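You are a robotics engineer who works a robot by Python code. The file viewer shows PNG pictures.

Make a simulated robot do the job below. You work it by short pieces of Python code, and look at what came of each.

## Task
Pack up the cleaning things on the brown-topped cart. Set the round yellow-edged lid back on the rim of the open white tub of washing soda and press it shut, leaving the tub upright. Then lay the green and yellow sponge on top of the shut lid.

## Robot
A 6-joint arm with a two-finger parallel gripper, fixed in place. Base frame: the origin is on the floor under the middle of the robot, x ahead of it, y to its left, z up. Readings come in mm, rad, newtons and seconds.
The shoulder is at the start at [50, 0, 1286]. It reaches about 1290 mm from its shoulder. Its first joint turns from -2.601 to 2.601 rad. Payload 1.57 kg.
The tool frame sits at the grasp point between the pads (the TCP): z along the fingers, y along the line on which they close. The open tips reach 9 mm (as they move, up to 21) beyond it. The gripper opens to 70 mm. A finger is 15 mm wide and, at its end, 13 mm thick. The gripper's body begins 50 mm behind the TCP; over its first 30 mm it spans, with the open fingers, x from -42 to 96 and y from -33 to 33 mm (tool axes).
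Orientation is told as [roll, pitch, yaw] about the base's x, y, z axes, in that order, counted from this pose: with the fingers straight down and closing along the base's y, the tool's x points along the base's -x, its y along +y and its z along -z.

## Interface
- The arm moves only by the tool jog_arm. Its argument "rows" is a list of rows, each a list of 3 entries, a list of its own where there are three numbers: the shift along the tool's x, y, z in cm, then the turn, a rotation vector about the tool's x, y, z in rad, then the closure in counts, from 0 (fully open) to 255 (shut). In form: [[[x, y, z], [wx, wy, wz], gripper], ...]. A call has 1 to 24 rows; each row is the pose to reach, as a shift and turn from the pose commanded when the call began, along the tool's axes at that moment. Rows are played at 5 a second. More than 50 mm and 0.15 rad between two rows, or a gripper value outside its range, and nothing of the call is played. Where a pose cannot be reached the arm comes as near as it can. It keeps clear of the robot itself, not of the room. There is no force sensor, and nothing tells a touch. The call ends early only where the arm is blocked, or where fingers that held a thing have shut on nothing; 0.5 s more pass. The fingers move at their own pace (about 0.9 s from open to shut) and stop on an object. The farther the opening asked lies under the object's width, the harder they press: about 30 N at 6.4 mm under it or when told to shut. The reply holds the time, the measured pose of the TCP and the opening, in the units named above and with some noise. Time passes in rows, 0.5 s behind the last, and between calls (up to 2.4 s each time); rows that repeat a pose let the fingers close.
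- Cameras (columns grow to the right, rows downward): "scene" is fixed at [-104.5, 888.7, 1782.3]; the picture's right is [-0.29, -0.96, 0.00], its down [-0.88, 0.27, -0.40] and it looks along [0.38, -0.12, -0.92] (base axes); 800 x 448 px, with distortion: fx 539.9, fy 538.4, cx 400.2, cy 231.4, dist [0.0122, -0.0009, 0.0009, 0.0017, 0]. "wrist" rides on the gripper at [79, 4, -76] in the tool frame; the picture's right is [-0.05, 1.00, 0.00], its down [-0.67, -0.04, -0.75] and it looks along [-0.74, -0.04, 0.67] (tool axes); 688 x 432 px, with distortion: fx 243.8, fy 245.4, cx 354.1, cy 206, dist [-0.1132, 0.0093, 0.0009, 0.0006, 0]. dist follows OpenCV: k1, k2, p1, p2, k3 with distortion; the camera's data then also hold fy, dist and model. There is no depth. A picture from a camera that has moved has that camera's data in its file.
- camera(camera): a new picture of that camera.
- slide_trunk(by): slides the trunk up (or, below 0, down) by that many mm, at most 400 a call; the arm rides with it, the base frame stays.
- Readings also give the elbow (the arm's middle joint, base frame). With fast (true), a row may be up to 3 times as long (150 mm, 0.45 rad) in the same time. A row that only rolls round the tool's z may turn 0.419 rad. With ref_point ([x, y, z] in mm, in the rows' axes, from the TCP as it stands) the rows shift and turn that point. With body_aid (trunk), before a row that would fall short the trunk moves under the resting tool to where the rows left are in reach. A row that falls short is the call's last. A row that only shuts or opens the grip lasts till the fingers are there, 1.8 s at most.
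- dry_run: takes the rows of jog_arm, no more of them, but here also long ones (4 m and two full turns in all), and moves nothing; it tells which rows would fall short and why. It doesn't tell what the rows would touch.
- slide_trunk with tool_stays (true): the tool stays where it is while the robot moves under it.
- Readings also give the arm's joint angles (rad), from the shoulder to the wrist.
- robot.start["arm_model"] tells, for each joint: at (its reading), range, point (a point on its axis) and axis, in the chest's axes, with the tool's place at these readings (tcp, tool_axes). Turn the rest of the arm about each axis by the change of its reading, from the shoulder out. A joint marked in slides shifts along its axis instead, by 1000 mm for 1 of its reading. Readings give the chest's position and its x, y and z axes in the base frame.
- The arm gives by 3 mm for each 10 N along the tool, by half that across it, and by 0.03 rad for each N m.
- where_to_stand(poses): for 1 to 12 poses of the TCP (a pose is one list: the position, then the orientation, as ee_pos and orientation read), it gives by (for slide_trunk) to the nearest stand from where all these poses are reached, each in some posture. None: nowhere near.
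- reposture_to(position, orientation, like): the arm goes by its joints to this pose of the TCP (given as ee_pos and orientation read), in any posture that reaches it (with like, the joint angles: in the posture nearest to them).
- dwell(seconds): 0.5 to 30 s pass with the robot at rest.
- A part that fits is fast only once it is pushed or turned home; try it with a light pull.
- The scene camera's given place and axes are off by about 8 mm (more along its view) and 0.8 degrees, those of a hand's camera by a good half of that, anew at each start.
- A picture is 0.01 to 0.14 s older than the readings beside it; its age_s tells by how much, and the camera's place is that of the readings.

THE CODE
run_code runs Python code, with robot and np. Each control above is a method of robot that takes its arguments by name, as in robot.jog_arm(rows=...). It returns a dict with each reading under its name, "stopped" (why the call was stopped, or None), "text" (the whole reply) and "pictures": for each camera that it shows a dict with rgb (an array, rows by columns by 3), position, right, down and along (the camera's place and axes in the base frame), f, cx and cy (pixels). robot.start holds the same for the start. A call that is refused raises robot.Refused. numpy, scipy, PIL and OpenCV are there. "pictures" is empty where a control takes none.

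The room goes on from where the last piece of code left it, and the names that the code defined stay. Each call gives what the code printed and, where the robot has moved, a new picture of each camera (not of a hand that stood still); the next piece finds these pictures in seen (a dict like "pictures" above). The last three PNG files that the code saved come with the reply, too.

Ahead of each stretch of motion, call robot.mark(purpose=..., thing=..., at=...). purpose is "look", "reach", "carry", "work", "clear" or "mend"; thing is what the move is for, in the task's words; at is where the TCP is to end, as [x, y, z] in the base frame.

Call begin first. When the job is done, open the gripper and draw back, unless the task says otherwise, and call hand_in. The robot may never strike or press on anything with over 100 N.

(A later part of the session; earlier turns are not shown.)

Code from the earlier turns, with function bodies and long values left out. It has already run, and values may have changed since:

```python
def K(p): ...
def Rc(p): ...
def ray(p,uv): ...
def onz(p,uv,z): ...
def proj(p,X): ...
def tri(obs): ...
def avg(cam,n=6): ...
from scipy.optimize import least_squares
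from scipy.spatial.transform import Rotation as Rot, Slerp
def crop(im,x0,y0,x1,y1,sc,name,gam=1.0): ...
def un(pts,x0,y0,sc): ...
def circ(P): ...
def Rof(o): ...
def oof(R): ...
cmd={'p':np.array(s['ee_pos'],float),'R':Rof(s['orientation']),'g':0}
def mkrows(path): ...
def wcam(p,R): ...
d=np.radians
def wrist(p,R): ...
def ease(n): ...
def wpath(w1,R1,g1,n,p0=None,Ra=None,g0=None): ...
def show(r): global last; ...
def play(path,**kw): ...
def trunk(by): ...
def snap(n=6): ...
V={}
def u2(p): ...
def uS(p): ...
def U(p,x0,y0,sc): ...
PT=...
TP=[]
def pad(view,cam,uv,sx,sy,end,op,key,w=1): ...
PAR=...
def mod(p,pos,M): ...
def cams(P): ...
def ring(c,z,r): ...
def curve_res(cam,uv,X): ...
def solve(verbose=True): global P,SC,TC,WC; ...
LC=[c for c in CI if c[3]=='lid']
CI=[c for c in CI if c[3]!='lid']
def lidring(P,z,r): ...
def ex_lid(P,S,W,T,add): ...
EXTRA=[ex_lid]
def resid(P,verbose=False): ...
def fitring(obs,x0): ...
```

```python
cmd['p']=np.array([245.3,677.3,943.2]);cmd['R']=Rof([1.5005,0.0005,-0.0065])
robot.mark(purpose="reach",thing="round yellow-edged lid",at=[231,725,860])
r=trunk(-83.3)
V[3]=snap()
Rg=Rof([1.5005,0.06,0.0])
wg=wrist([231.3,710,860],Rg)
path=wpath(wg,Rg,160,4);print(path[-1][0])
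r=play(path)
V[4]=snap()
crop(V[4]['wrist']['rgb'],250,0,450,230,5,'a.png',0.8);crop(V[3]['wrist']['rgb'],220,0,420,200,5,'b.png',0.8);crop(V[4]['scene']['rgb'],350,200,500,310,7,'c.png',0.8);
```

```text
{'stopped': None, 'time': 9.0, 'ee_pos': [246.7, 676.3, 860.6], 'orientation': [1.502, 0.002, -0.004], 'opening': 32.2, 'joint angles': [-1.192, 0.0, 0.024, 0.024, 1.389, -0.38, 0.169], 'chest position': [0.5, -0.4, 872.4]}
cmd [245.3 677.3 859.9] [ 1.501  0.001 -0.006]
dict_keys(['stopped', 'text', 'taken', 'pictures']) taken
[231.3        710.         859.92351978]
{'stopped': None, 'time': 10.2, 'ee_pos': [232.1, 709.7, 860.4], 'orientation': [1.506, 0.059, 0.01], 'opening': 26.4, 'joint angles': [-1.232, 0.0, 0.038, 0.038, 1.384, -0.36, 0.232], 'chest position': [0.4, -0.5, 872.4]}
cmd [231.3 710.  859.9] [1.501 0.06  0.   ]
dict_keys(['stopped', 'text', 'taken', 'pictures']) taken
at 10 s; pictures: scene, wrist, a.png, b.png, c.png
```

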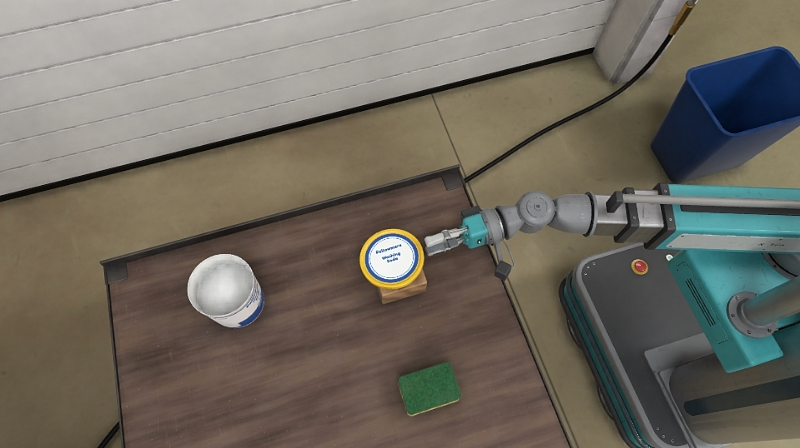

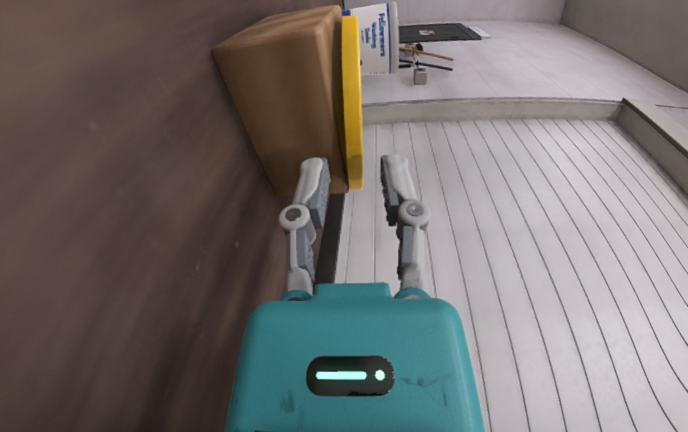

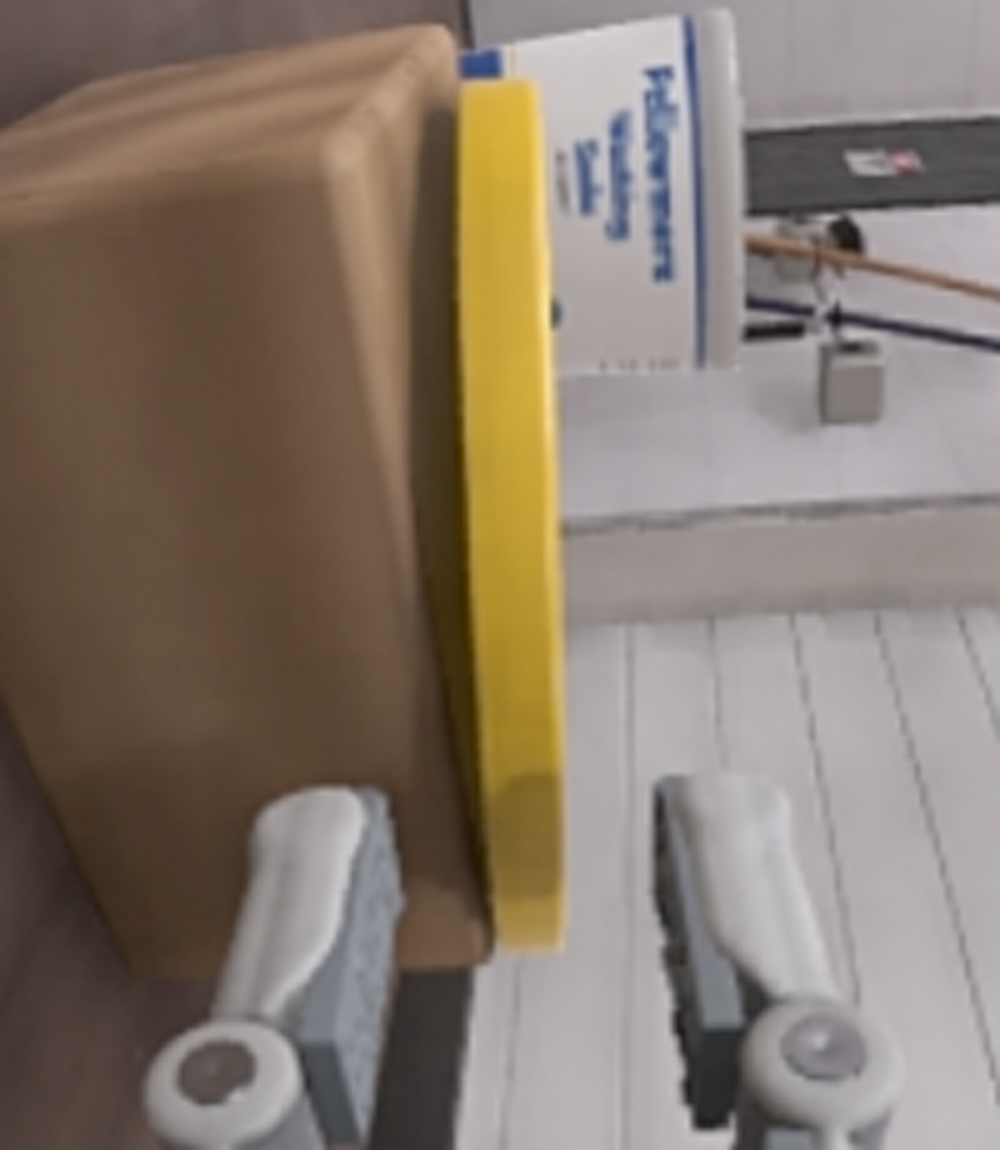

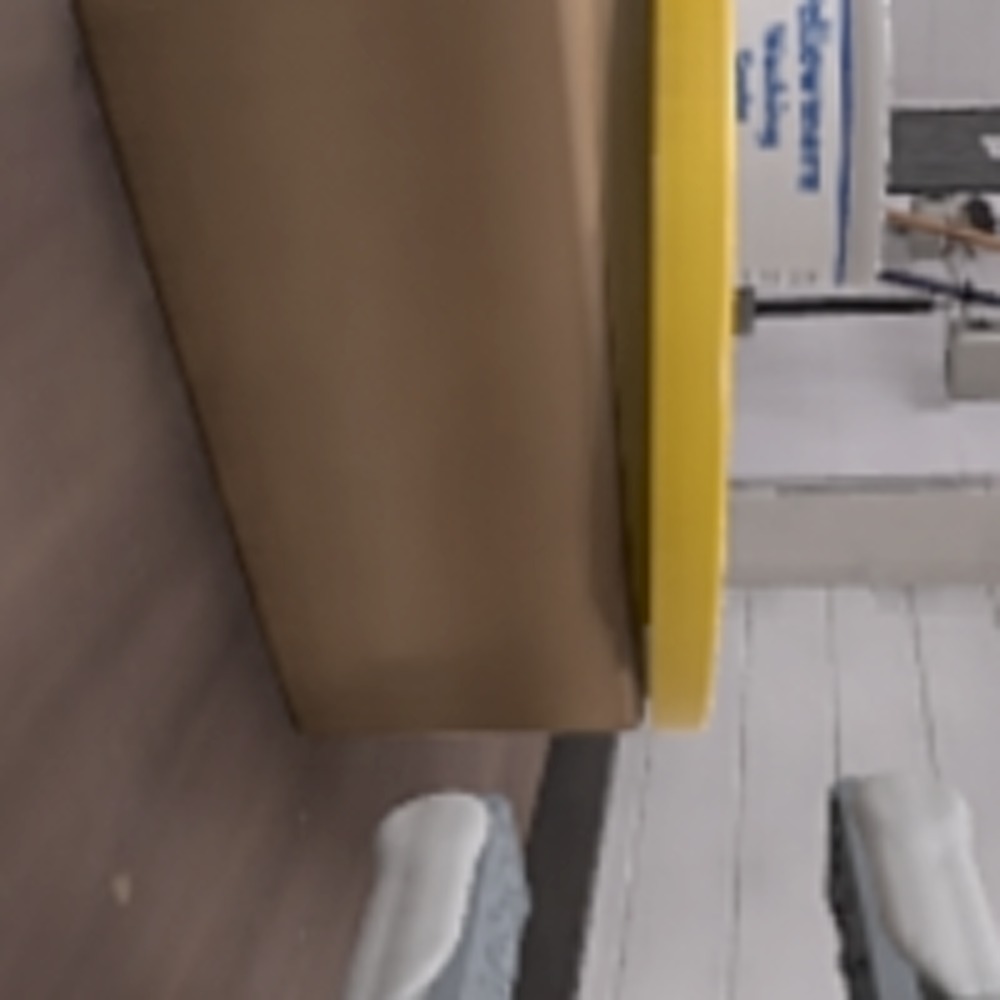

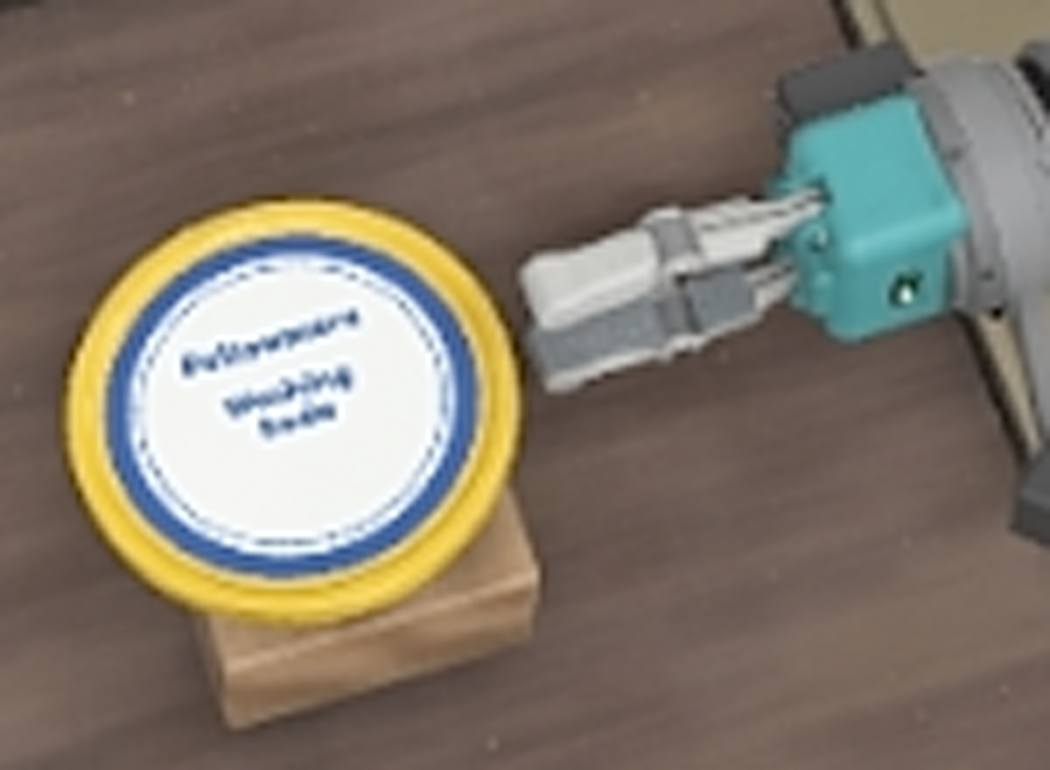

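```python
u4=lambda p:U(p,250,0,5);u3=lambda p:U(p,220,0,5)
PT['blkB'].append(('w',4,np.array([211.8,49.5])));PT['blkT'].append(('w',4,u4((338,145))));PT['blkT2'].append(('w',4,u4((449,24))))
PT['blkB3']=[('w',2,u2((268,603))),('w',3,u3((297,733))),('w',4,u4((133,979)))]
PT['blkT3']=[('w',3,u3((643,728))),('w',4,u4((492,964))),('w',1,U((70,959),0,50,8))][:2]
PT['speck']=[('w',2,u2((52,720))),('w',3,u3((122,887))),('w',4,np.array([237,244.]))]
for uv,sx,sy,end in [((385,790),1,-1,0),((404,900),-1,-1,0),((337,1041),1,-1,1),((363,1142),-1,-1,1),((658,778),1,1,0),((652,888),-1,1,0),((702,1028),1,1,1),((696,1127),-1,1,1)]:
    pad(4,'w',u4(uv),sx,sy,end,26.4,'t26')
for uv,sx,sy,end in [((545,375),1,-1,0),((527,328),-1,-1,0)]: pad(4,'s',U(uv,350,200,7),sx,sy,end,26.4,'t26')
PAR['t26']=[20]
LC+= [('w',4,un([(458,130),(457,280),(463,450),(471,600),(482,750),(493,900)],250,0,5),'lid','zbot','rlid'),('w',3,un([(652,20),(651,200),(650,400),(650,600)],220,0,5),'lid','zbot','rlid')]
CI+= [('w',4,un([(734,40),(742,130),(747,250),(742,340)],250,0,5),'tub','zrim','rrim')]
SIL=[(4,u4((495,80)),'lid'),(4,u4((530,951)),'lid'),(3,u3((680,729)),'lid'),(4,u4((715,9)),'tub'),(4,u4((722,369)),'tub'),(3,u3((862,285)),'tub'),(2,U((800,597),265,0,10),'tub')]
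def lidaxis(P):
    return np.array([P['lid'][0],P['lid'][1],P['ztop'][0]]),Rot.from_rotvec([P['tilt'][0]/1000,P['tilt'][1]/1000,0]).as_matrix()[:,2]
def silres(cam,uv,c,a,r):
    dd=ray(cam,uv)[0];n=np.cross(dd,a);n/=np.linalg.norm(n);v=c-cam['position']
    return (abs(n@v)-r)/np.linalg.norm(v)*cam['f']*1.15
def ex_sil(P,S,W,T,add):
    r=[]
    for i,uv,k in SIL:
        c,a=lidaxis(P) if k=='lid' else (np.r_[P['tub'],P['zrim']],np.array([0,0,1.]))
        r.append(silres(W[i],uv,c,a,P['rlid'][0] if k=='lid' else P['rrim'][0]-.2))
    add('sil',np.array(r),0.4)
    add('blk',np.array([P['blkB3'][2]-P['zcart'][0],P['blkT3'][2]-P['blkT'][2],*(P['blkT3']-P['blkB3'])[:2]]),0.7)
EXTRA=[ex_lid,ex_sil];solve()
p,R=TC[4];print(p,oof(R))
print('lid in tool',R.T@(lidaxis(P)[0]-p),R.T@lidaxis(P)[1]);print([(R.T@(P[k]-p)).round(1) for k in ['blkT','blkT3','blkB','blkB3']])
print(onz(WC[4],un([(2,690),(60,815),(120,945)],250,0,5),P['zcart'][0]),onz(WC[3],un([(75,10),(180,360),(285,690)],220,0,5),P['zcart'][0]))
```

```text
liptopN [ 0.5  0.3  0.5  0.   0.2  0.7 -0.2 -0.2]
capN_in [-0.2 -0.3 -0.2  0.   0.1 -0.1]
capN_lip [ 0.2 -0.1 -0.  -0.   0.1 -0.1 -0.1 -0. ]
liptopF [ 0.1  0.   0.4 -0.2 -0.1  0.1]
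capF_in [ 0.  -0.2  0.1 -0.3]
blkB [-0.5  0.2 -0.4  0.9  0.2 -0.5]
blkT [ 0.3  0.6  0.1 -1.3  0.1  0.9]
blkT2 [ 0.5  0.1  0.3  0.5 -0.2 -0.3]
blkB3 [-0.3  0.8  0.2 -0.1  0.1 -0.4]
blkT3 [-0.3 -0.2  0.2  0.1]
speck [-0.   0.7 -0.  -0.6 -0.  -0. ]
pads [ 1.1  0.5 -0.7 -1.  -0.1 -0.1 -0.1  0.1  0.5  0.3  0.6 -0.5  0.8 -0.8  0.2  0.6  0.8  0.2 -0.  -0.6 -1.4 -0.   0.3  0.5 -0.   0.1  0.2 -0.6 -0.1 -0.6 -0.3  0.4  0.6 -0.6  0.2 -0.  -0.2  0.3 -0.6
  0.3  0.4 -0.1 -0.2 -0.8 -0.2  0.5 -0.3 -0.4  0.1 -0.3  0.3  0.1 -0.8  0.4 -0.2 -0.2 -0.4 -0.5 -0.8  0.8 -0.2 -0.4 -0.2 -0.5]
('s', 0, 'zrim') [-0.1  0.1 -0.1 -0.3 -0.2  0.1  0.3 -0.1 -0.5  0.2  0.5  0.3 -0.1 -0.1  0.2]
('w', 1, 'zrim') [-0.2  0.1 -0.1 -0.5 -0.3 -0.2 -0.6 -0.1 -0.1 -1.  -0.5]
('w', 2, 'zrim') [-0.1 -0.2 -0.5 -0.3 -0.3 -0.9 -1.4]
('s', 0, 'zcart') [-0.3 -0.1  0.2 -0.  -0.4 -0.3]
('w', 1, 'zcart') [0.2 0.  0.7 0.9 0.1]
('w', 2, 'zcart') [ 0.  -0.1 -0.1 -0.1 -0.2]
('w', 4, 'zrim') [0.  0.3 0.7 0.1]
('s', 0, 'zlab') [ 0.3 -0.2 -0.5  0.2  0.3  0.  -0.  -0.1 -0.1  0.2  0.6  0.6]
('w', 2, 'zlab') [-0.1 -0.1 -0.2 -0.4  0.1  0.4  0.2 -0.6 -0.5  0.1  0.6 -0.2  0.1  0.1]
('w', 1, 'zlab') [-0.1 -0.1  0.4  0.6 -0.1 -1.1 -0.3  0.3  0. ]
('s', 0, 'ztop') [-0.5 -0.7 -0.5  0.1  0.5  0.5 -0.3]
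('s', 0, 'zbot') [-0.4 -0.5 -0.7 -0.2  0.2  0.4]
('w', 2, 'zbot') [-0.5  0.3  0.3  0.5  0.1 -0.2 -0.2 -0.7 -0.9]
('w', 2, 'ztop') [ 0.2  0.7  0.1 -0.3 -0.5 -0.2  0.6]
('w', 1, 'ztop') [-0.5  0.2  0.3 -0.1 -0.4 -0.7]
('w', 4, 'zbot') [ 0.6  0.4  0.1 -0.   0.2 -0.2]
('w', 3, 'zbot') [ 0.4  0.1 -0.1 -0.1]
sil [-0.1 -0.4 -0.2 -0.6 -0.5 -0.4  0.2]
blk [-0.2  0.2  0.2 -0.1]
ds [ 0.6  4.  18.2  2.   7.9  1.1]
dw [ 4.2 -1.5 -2.9 -7.6 -2.9  4.6]
e1 [-0.   0.   0.1 -0.2  0.3 -0.2]
e2 [ 0.2 -0.4  0.3  0.1 -0.4  0.5]
e0 [-0.   0.2  0.   0.6  0.  -0. ]
e3 [-0.1  0.3 -0.3  0.   0.2 -1. ]
e4 [ 0.  -0.2 -0.  -0.6  0.2  0.3]
pri [-1.   0.   0.9  0.9 -0.1  0.   0.  -0.7]
lid [231.4 794.7] +- [0.7 1. ]
zlab [857.] +- [0.5]
rlab [48.5] +- [0.2]
ztop [859.4] +- [0.6]
zbot [849.2] +- [0.5]
rlid [57.7] +- [0.2]
tub [ 252.4 1084.9] +- [1.4 1.4]
zrim [902.] +- [0.7]
rrim [54.9] +- [0.3]
zcart [796.7] +- [0.8]
rbot [48.7] +- [0.6]
t32 [19.] +- [0.9]
t70 [8.] +- [0.8]
plen [33.] +- [0.3]
pw [7.2] +- [0.1]
dop [0.9] +- [0.3]
ds [ 0.6  4.  18.2  2.   7.9  1.1] +- [2.4 2.1 2.4 2.3 2.4 2.9]
dw [ 4.2 -1.5 -2.9 -7.6 -2.9  4.6] +- [0.5 0.2 0.9 3.  1.9 1.4]
liptopN [399.5 600.2 815.3] +- [1.  0.9 1.1]
capN_in [360.1 638.5 796. ] +- [1.1 0.9 1.1]
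capN_lip [393.8 638.8 795.4] +- [1.  0.9 1.2]
liptopF [ 397.3 1311.1  815.3] +- [2.5 2.3 1.1]
capF_in [ 359.2 1273.8  796. ] +- [2.4 2.2 1.2]
blkB [170.3 747.9 797.7] +- [0.7 1.4 0.9]
blkT [170.3 747.1 849.3] +- [0.6 1.2 0.5]
blkT2 [169.9 829.4 849.4] +- [0.8 1.3 0.6]
tilt [-92.2  73.6] +- [4.7 4.1]
dop2 [3.7] +- [0.3]
t26 [19.5] +- [0.9]
blkB3 [268.2 747.8 796.5] +- [1.  1.3 0.8]
blkT3 [268.4 747.7 849.5] +- [1.1 1.3 0.5]
speck [250.5 694.2 795.8] +- [1.  1.1 1. ]
[232.10617313 709.51629931 860.35094141] [1.50544927 0.05924969 0.01031576]
lid in tool [-0.26441348  4.62225755 85.07248365] [-0.0154263   0.99954229  0.02602377]
[array([ 60.6, -12.1,  39.1]), array([-37.2,  -6.2,  38.3]), array([ 57.6, -63.5,  43.2]), array([-40.2, -59. ,  41.9])]
[[220.13305633 748.39337361 796.71424351]
 [238.88903332 748.31704615 796.71424351]
 [261.75320918 747.86964766 796.71424351]] [[173.73526587 746.90654074 796.71424351]
 [212.15675617 747.47899809 796.71424351]
 [260.36032203 747.59921714 796.71424351]]
at 10 s; pictures: none, as the robot has not moved
```

```python
p0=cmd['p'].copy();R=cmd['R']
path=[(p0+[0,7,0],R,170),(p0+[0,13.5,0],R,182),(p0+[0,17,0],R,194),(p0+[0,17,0],R,215),(p0+[0,17,0],R,255)]
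r=play(path)
G=snap()
crop(G['wrist']['rgb'],250,10,450,240,5,'a.png',0.8);crop(G['scene']['rgb'],350,200,500,310,7,'c.png',0.8);
```

```text
{'stopped': None, 'time': 12.2, 'ee_pos': [232.0, 728.5, 860.8], 'orientation': [1.506, 0.059, 0.01], 'opening': 9.6, 'joint angles': [-1.241, 0.0, 0.045, 0.045, 1.382, -0.349, 0.236], 'chest position': [0.5, -0.4, 872.4]}
cmd [231.3 727.  859.9] [1.501 0.06  0.   ]
dict_keys(['stopped', 'text', 'taken', 'pictures']) taken
at 12 s; pictures: scene, wrist, a.png, c.png
```

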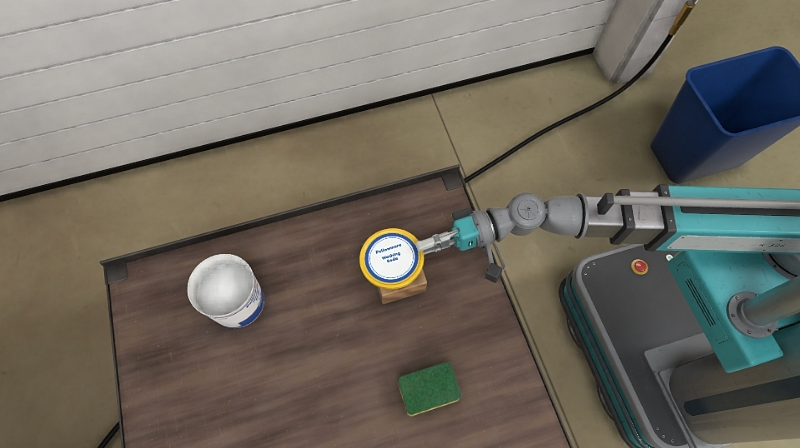

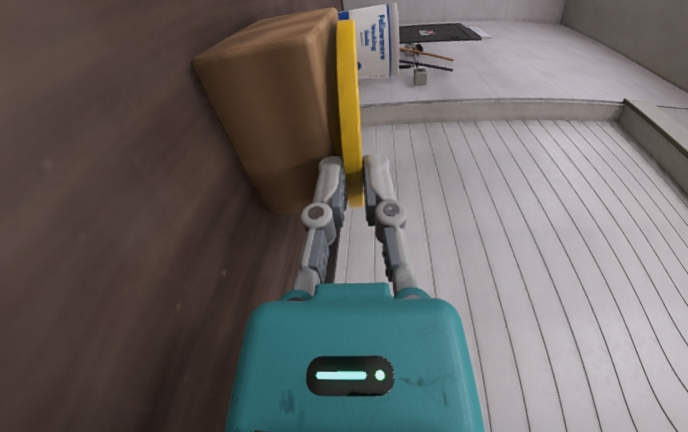

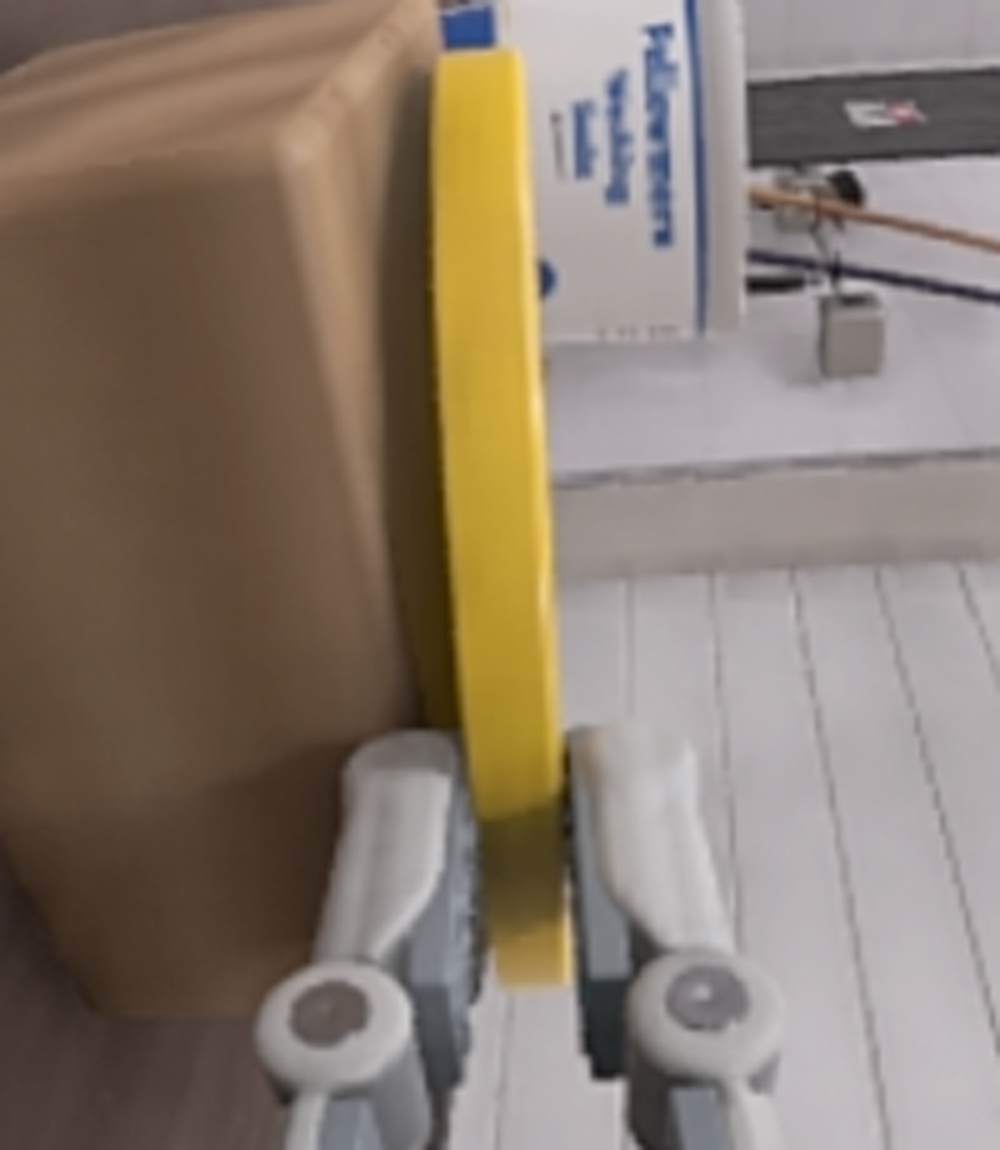

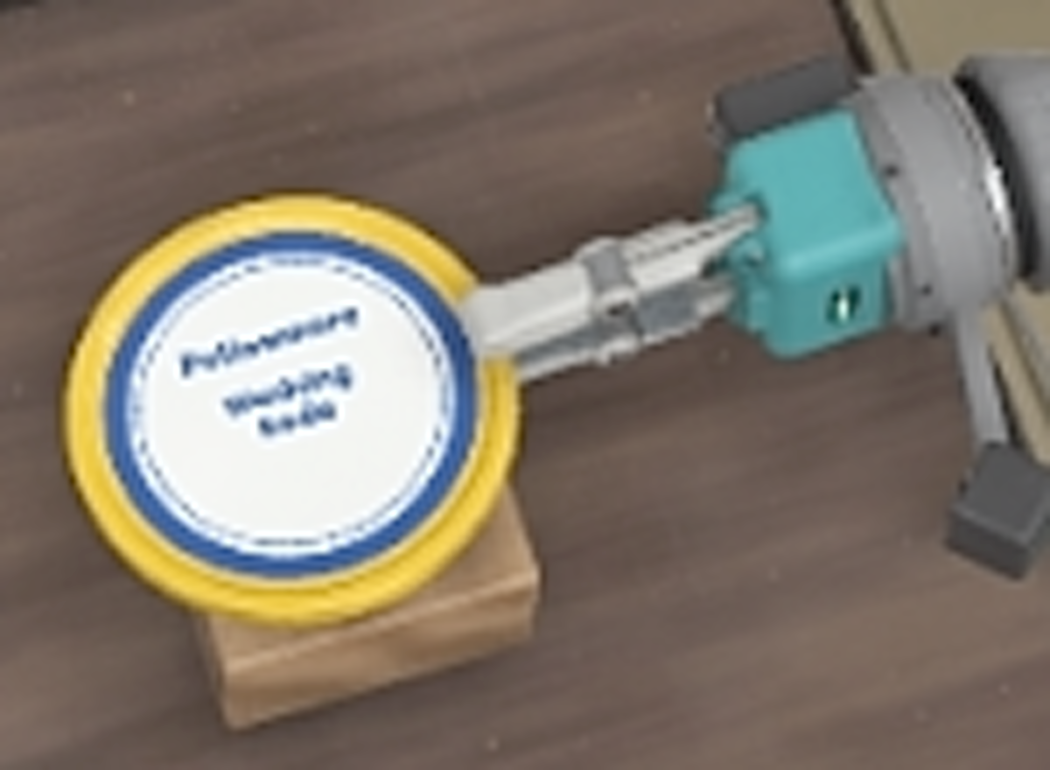

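```python
robot.mark(purpose="carry",thing="round yellow-edged lid",at=[252,1020,924])
r=trunk(102)
V[5]=snap()
crop(V[5]['wrist']['rgb'],220,0,420,230,5,'a.png',0.8);crop(V[5]['scene']['rgb'],345,195,465,310,8,'c.png',0.8);
```

```text
{'stopped': None, 'time': 13.9, 'ee_pos': [232.7, 727.7, 962.9], 'orientation': [1.506, 0.057, 0.01], 'opening': 9.2, 'joint angles': [-1.241, 0.0, 0.045, 0.045, 1.381, -0.349, 0.236], 'chest position': [0.3, -0.2, 974.4]}
cmd [231.3 727.  961.9] [1.501 0.06  0.   ]
dict_keys(['stopped', 'text', 'taken', 'pictures']) taken
at 14 s; pictures: scene, wrist, a.png, c.png
```

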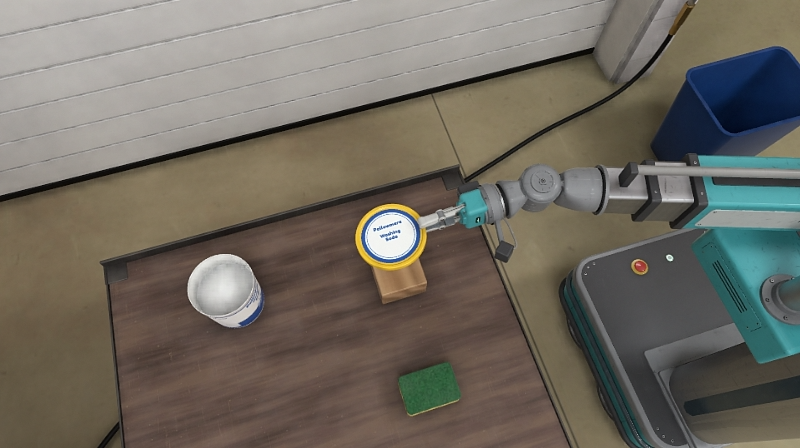

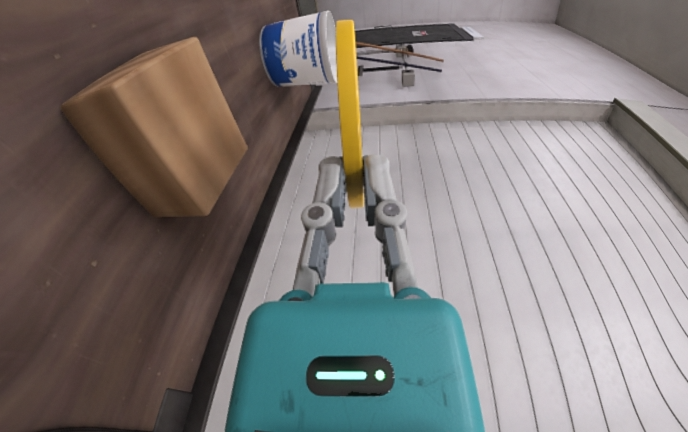

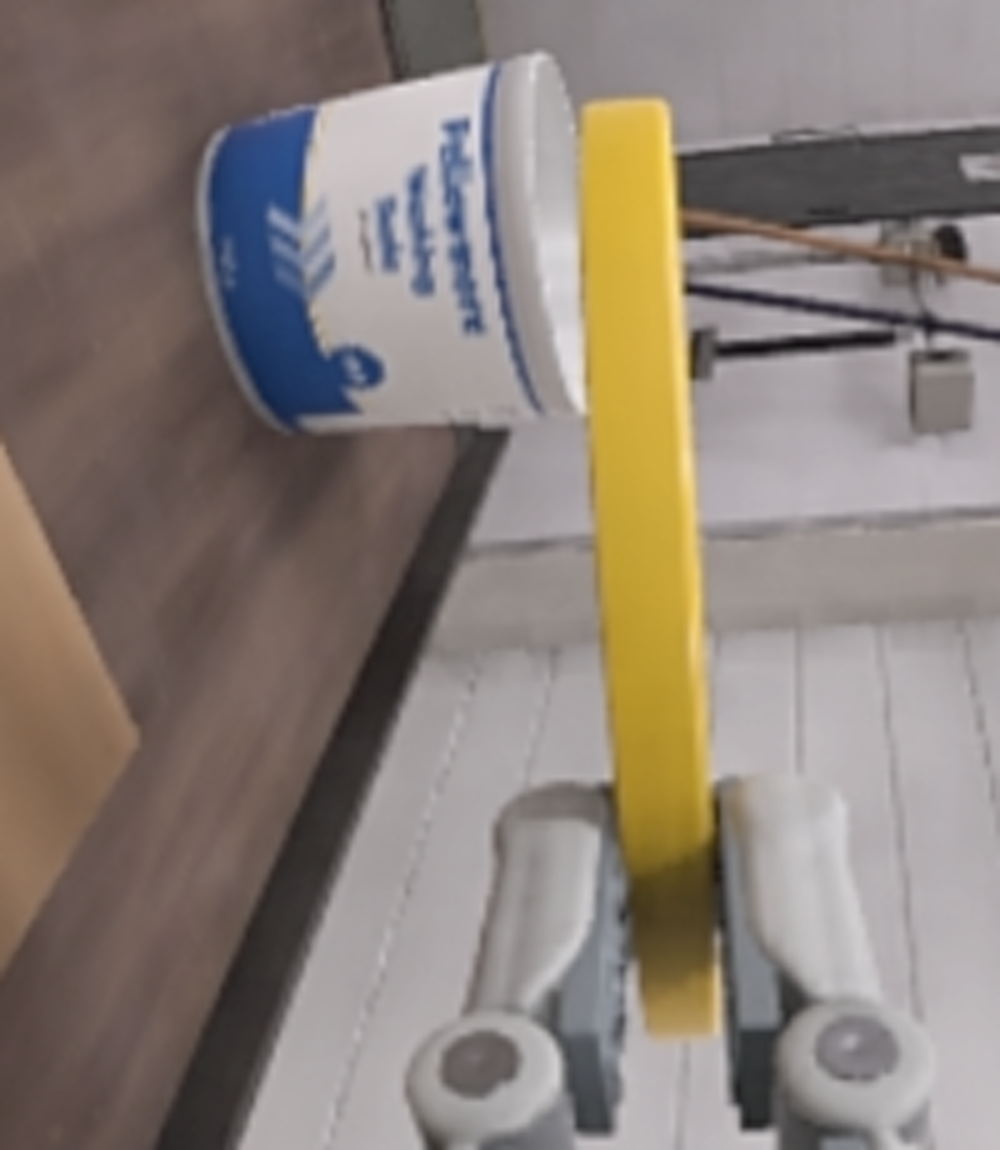

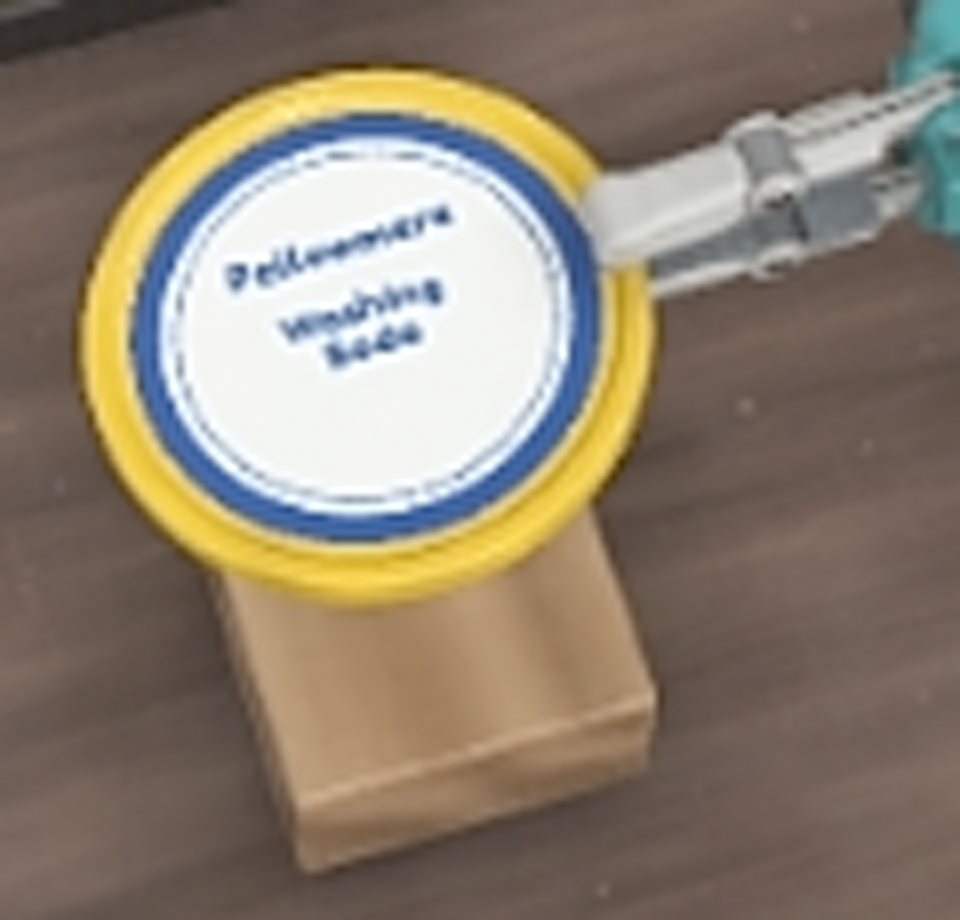

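```python
u5=lambda p:U(p,220,0,5)
SIL+=[(5,u5((530,53)),'tub'),(5,u5((568,413)),'tub')]
CI+=[('w',5,un([(537,100),(535,200),(546,300),(566,385),(560,80),(575,135)],220,0,5),'tub','zrim','rrim'),('w',5,un([(207,145),(195,200),(207,285),(238,370),(270,420)],220,0,5),'tub','zcart','rbot')]
PT['blkT3'].append(('w',5,np.array([207.5,215.8])));PT['blkB3'].append(('w',5,np.array([153,216.5])));PT['blkB'].append(('w',5,np.array([60,108.])));PT['speck'].append(('w',5,np.array([93.5,263.3])))
PAR['h']=[0,4,67,0,0]
def heldF(P): return P['h'][:3],Rot.from_rotvec([P['h'][3]/1000,0,P['h'][4]/1000]).as_matrix()@np.array([[0,1,0],[0,0,1],[1,0,0.]])
def heldring(P,T,dz,r):
    c,M=heldF(P);return (ring([0,0],dz,r)@M.T+c)@T[1].T+T[0]
HC=[('s',5,un([(130,340),(160,230),(250,143),(370,111),(480,138),(555,205),(600,320),(570,425),(480,512),(360,544),(245,515),(160,435)],345,195,8),'zlab','rlab'),
('w',5,un([(581,150),(584,300),(591,500),(602,650),(616,800)],220,0,5),'zbot','rlid')]
HS=[(5,u5((620,99))),(5,u5((682,1037)))]
def ex_held(P,S,W,T,add):
    for c,i,uv,zk,rk in HC: add(('held',c,i,zk),curve_res(S if c=='s' else W[i],uv,heldring(P,T[i],P[zk][0]-P['ztop'][0],P[rk][0])),0.5)
    c,M=heldF(P)
    add('hsil',np.array([silres(W[i],uv,T[i][0]+T[i][1]@c,T[i][1]@M[:,2],P['rlid'][0]) for i,uv in HS]),0.4)
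EXTRA=[ex_lid,ex_sil,ex_held];solve()
def heldworld(T):
    c,M=heldF(P);return T[0]+T[1]@c,T[1]@M[:,2]
print(heldworld(TC[5]))
```

```text
liptopN [ 0.5  0.4  0.5  0.   0.3  0.7 -0.1 -0.1]
capN_in [-0.3 -0.2 -0.2  0.   0.1 -0. ]
capN_lip [ 0.1 -0.  -0.  -0.1  0.1 -0.  -0.1 -0. ]
liptopF [ 0.1  0.   0.4 -0.2 -0.2  0.1]
capF_in [ 0.  -0.2  0.1 -0.3]
blkB [-0.2 -0.  -0.6  1.3  0.3 -0.  -0.1 -0.9]
blkT [ 0.3  0.5  0.1 -1.2  0.1  0.8]
blkT2 [ 0.5  0.1  0.4  0.5 -0.2 -0.4]
blkB3 [-0.6  0.7  0.3 -0.1  0.1 -0.3  0.2  0. ]
blkT3 [-0.3 -0.2  0.2  0.2 -0.1 -0.1]
speck [ 0.1  0.6  0.  -0.6 -0.1 -0.3  0.   0.4]
pads [ 1.1  0.5 -0.7 -1.  -0.1 -0.1 -0.1  0.1  0.5  0.3  0.6 -0.5  0.8 -0.8  0.2  0.6  0.8  0.2 -0.  -0.6 -1.3  0.   0.4  0.5 -0.   0.1  0.2 -0.6 -0.1 -0.6 -0.3  0.4  0.7 -0.5  0.3  0.  -0.1  0.4 -0.6
  0.4  0.4 -0.1 -0.2 -0.8 -0.2  0.5 -0.3 -0.4  0.1 -0.3  0.3  0.1 -0.8  0.4 -0.2 -0.2 -0.3 -0.5 -0.8  0.8 -0.3 -0.4 -0.3 -0.5]
('s', 0, 'zrim') [-0.2 -0.  -0.2 -0.4 -0.3  0.   0.2 -0.2 -0.5  0.1  0.4  0.2 -0.2 -0.2  0.2]
('w', 1, 'zrim') [-0.2  0.1 -0.1 -0.5 -0.3 -0.3 -0.7 -0.2 -0.2 -1.1 -0.6]
('w', 2, 'zrim') [-0.1 -0.2 -0.5 -0.4 -0.4 -1.  -1.5]
('s', 0, 'zcart') [-0.3 -0.1  0.2 -0.  -0.3 -0.3]
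('w', 1, 'zcart') [ 0.2 -0.   0.6  0.8  0. ]
('w', 2, 'zcart') [-0.1 -0.2 -0.2 -0.2 -0.3]
('w', 4, 'zrim') [-0.   0.2  0.6  0.1]
('w', 5, 'zrim') [ 1.4  0.4 -0.  -0.2  0.4  0.3]
('w', 5, 'zcart') [ 0.1 -0.3  0.2  0.6  0.2]
('s', 0, 'zlab') [ 0.1 -0.4 -0.7  0.1  0.1 -0.1 -0.1 -0.2 -0.2  0.1  0.4  0.4]
('w', 2, 'zlab') [-0.1 -0.1 -0.3 -0.7 -0.   0.4  0.3 -0.5 -0.4  0.   0.3 -0.3  0.   0.1]
('w', 1, 'zlab') [-0.3 -0.2  0.3  0.5 -0.2 -1.3 -0.4  0.2 -0.1]
('s', 0, 'ztop') [-0.6 -0.7 -0.5  0.   0.4  0.5 -0.3]
('s', 0, 'zbot') [-0.4 -0.5 -0.7 -0.3  0.1  0.3]
('w', 2, 'zbot') [-0.6  0.3  0.3  0.5  0.2 -0.2 -0.2 -0.7 -0.9]
('w', 2, 'ztop') [ 0.1  0.6  0.1 -0.2 -0.4 -0.2  0.6]
('w', 1, 'ztop') [-0.5  0.2  0.3 -0.1 -0.5 -0.7]
('w', 4, 'zbot') [ 0.8  0.4  0.1  0.   0.1 -0.3]
('w', 3, 'zbot') [ 0.4  0.1 -0.1 -0.1]
sil [-0.1 -0.3 -0.2 -0.6 -0.4 -0.3  0.3 -0.3 -0.6]
blk [-0.3  0.3  0.3 -0.1]
('held', 's', 5, 'zlab') [ 0.3  0.2 -0.1 -0.1  0.4  1.1  0.2  0.1 -0.1 -0.1  0.5  0.7]
('held', 'w', 5, 'zbot') [-0.1  0.3 -0.2 -0.   0.2]
hsil [-0.1 -0.1]
ds [-0.1  4.4 17.8  2.6  8.5  2. ]
dw [ 4.3 -1.5 -2.9 -8.5 -2.8  4.7]
e1 [ 0.1  0.   0.1 -0.1  0.3 -0.2]
e2 [ 0.3 -0.3  0.4  0.5 -0.7  0.6]
e0 [-0.   0.2  0.   0.6  0.1 -0. ]
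e3 [-0.1  0.4 -0.3  0.1  0.1 -1. ]
e4 [ 0.3 -0.  -0.  -0.2  0.1  0.4]
e5 [-0.5 -0.2 -0.2 -1.   0.5 -0.2]
pri [-0.9  0.   1.   0.9 -0.1  0.   0.  -0.9]
lid [231.6 794.7] +- [0.5 0.6]
zlab [857.2] +- [0.5]
rlab [48.3] +- [0.2]
ztop [859.5] +- [0.5]
zbot [849.4] +- [0.5]
rlid [57.7] +- [0.2]
tub [ 252.9 1085.1] +- [0.9 1.1]
zrim [902.3] +- [0.6]
rrim [54.8] +- [0.2]
zcart [797.1] +- [0.7]
rbot [48.7] +- [0.6]
t32 [19.1] +- [0.6]
t70 [8.1] +- [0.6]
plen [33.] +- [0.2]
pw [7.2] +- [0.1]
dop [1.] +- [0.3]
ds [-0.1  4.4 17.8  2.6  8.5  2. ] +- [2.2 2.  2.2 2.2 2.2 2. ]
dw [ 4.3 -1.5 -2.9 -8.5 -2.8  4.7] +- [0.4 0.2 0.5 1.6 1.8 1.3]
liptopN [399.5 600.2 815.5] +- [0.9 0.7 1. ]
capN_in [360.1 638.5 796.2] +- [1.1 0.7 1.1]
capN_lip [393.9 638.8 795.5] +- [0.9 0.7 1.2]
liptopF [ 398.  1311.1  815.5] +- [1.7 1.9 1.1]
capF_in [ 359.9 1273.8  796.2] +- [1.8 1.9 1.2]
blkB [170.6 747.5 798.1] +- [0.6 0.8 0.8]
blkT [170.6 747.3 849.4] +- [0.6 0.9 0.5]
blkT2 [170.1 829.6 849.5] +- [0.6 0.9 0.5]
tilt [-89.3  71.7] +- [4.5 4.2]
dop2 [3.7] +- [0.3]
t26 [19.5] +- [0.6]
blkB3 [267.9 747.4 796.9] +- [0.8 0.8 0.7]
blkT3 [268.1 747.3 849.7] +- [0.8 0.8 0.5]
speck [250.8 694.5 795.7] +- [0.8 0.7 0.8]
h [ 0.6  4.5 68.3 16.3 -1. ] +- [ 0.5  0.9  0.7 11.9 11.3]
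(array([230.86686788, 795.92981639, 962.66152213]), array([0.05553664, 0.08257111, 0.99503653]))
at 14 s; pictures: none, as the robot has not moved
```

```python
Rp=Rof([np.pi/2-d(9.4),0.003,-0.008])
tcp=np.array([252.9,1089.5,0])-Rof([np.pi/2-d(9.2),0,0])@P['h'][:3]-[0.8,0.6,0]
path=wpath(wrist(tcp,Rp),Rp,255,12);print(path[-1][0])
t=robot.dry_run(rows=mkrows(path))['text'];print(t)
if t.startswith('every'):
    r=play(path);V[6]=snap()
    crop(V[6]['wrist']['rgb'],130,0,420,240,4,'a.png',0.8);crop(V[6]['scene']['rgb'],165,225,285,340,8,'c.png',0.8);
```

```text
[ 252.7279751  1020.72883321  944.57654825]
every row is in reach
{'stopped': None, 'time': 16.9, 'ee_pos': [251.8, 1020.0, 946.1], 'orientation': [1.42, 0.001, 0.001], 'opening': 9.2, 'joint angles': [-1.333, 0.0, 0.19, 0.19, 0.997, -0.283, 0.559], 'chest position': [-0.3, 0.2, 974.3]}
cmd [ 252.7 1020.7  944.6] [ 1.407  0.003 -0.008]
dict_keys(['stopped', 'text', 'taken', 'pictures']) taken
at 17 s; pictures: scene, wrist, a.png, c.png
```

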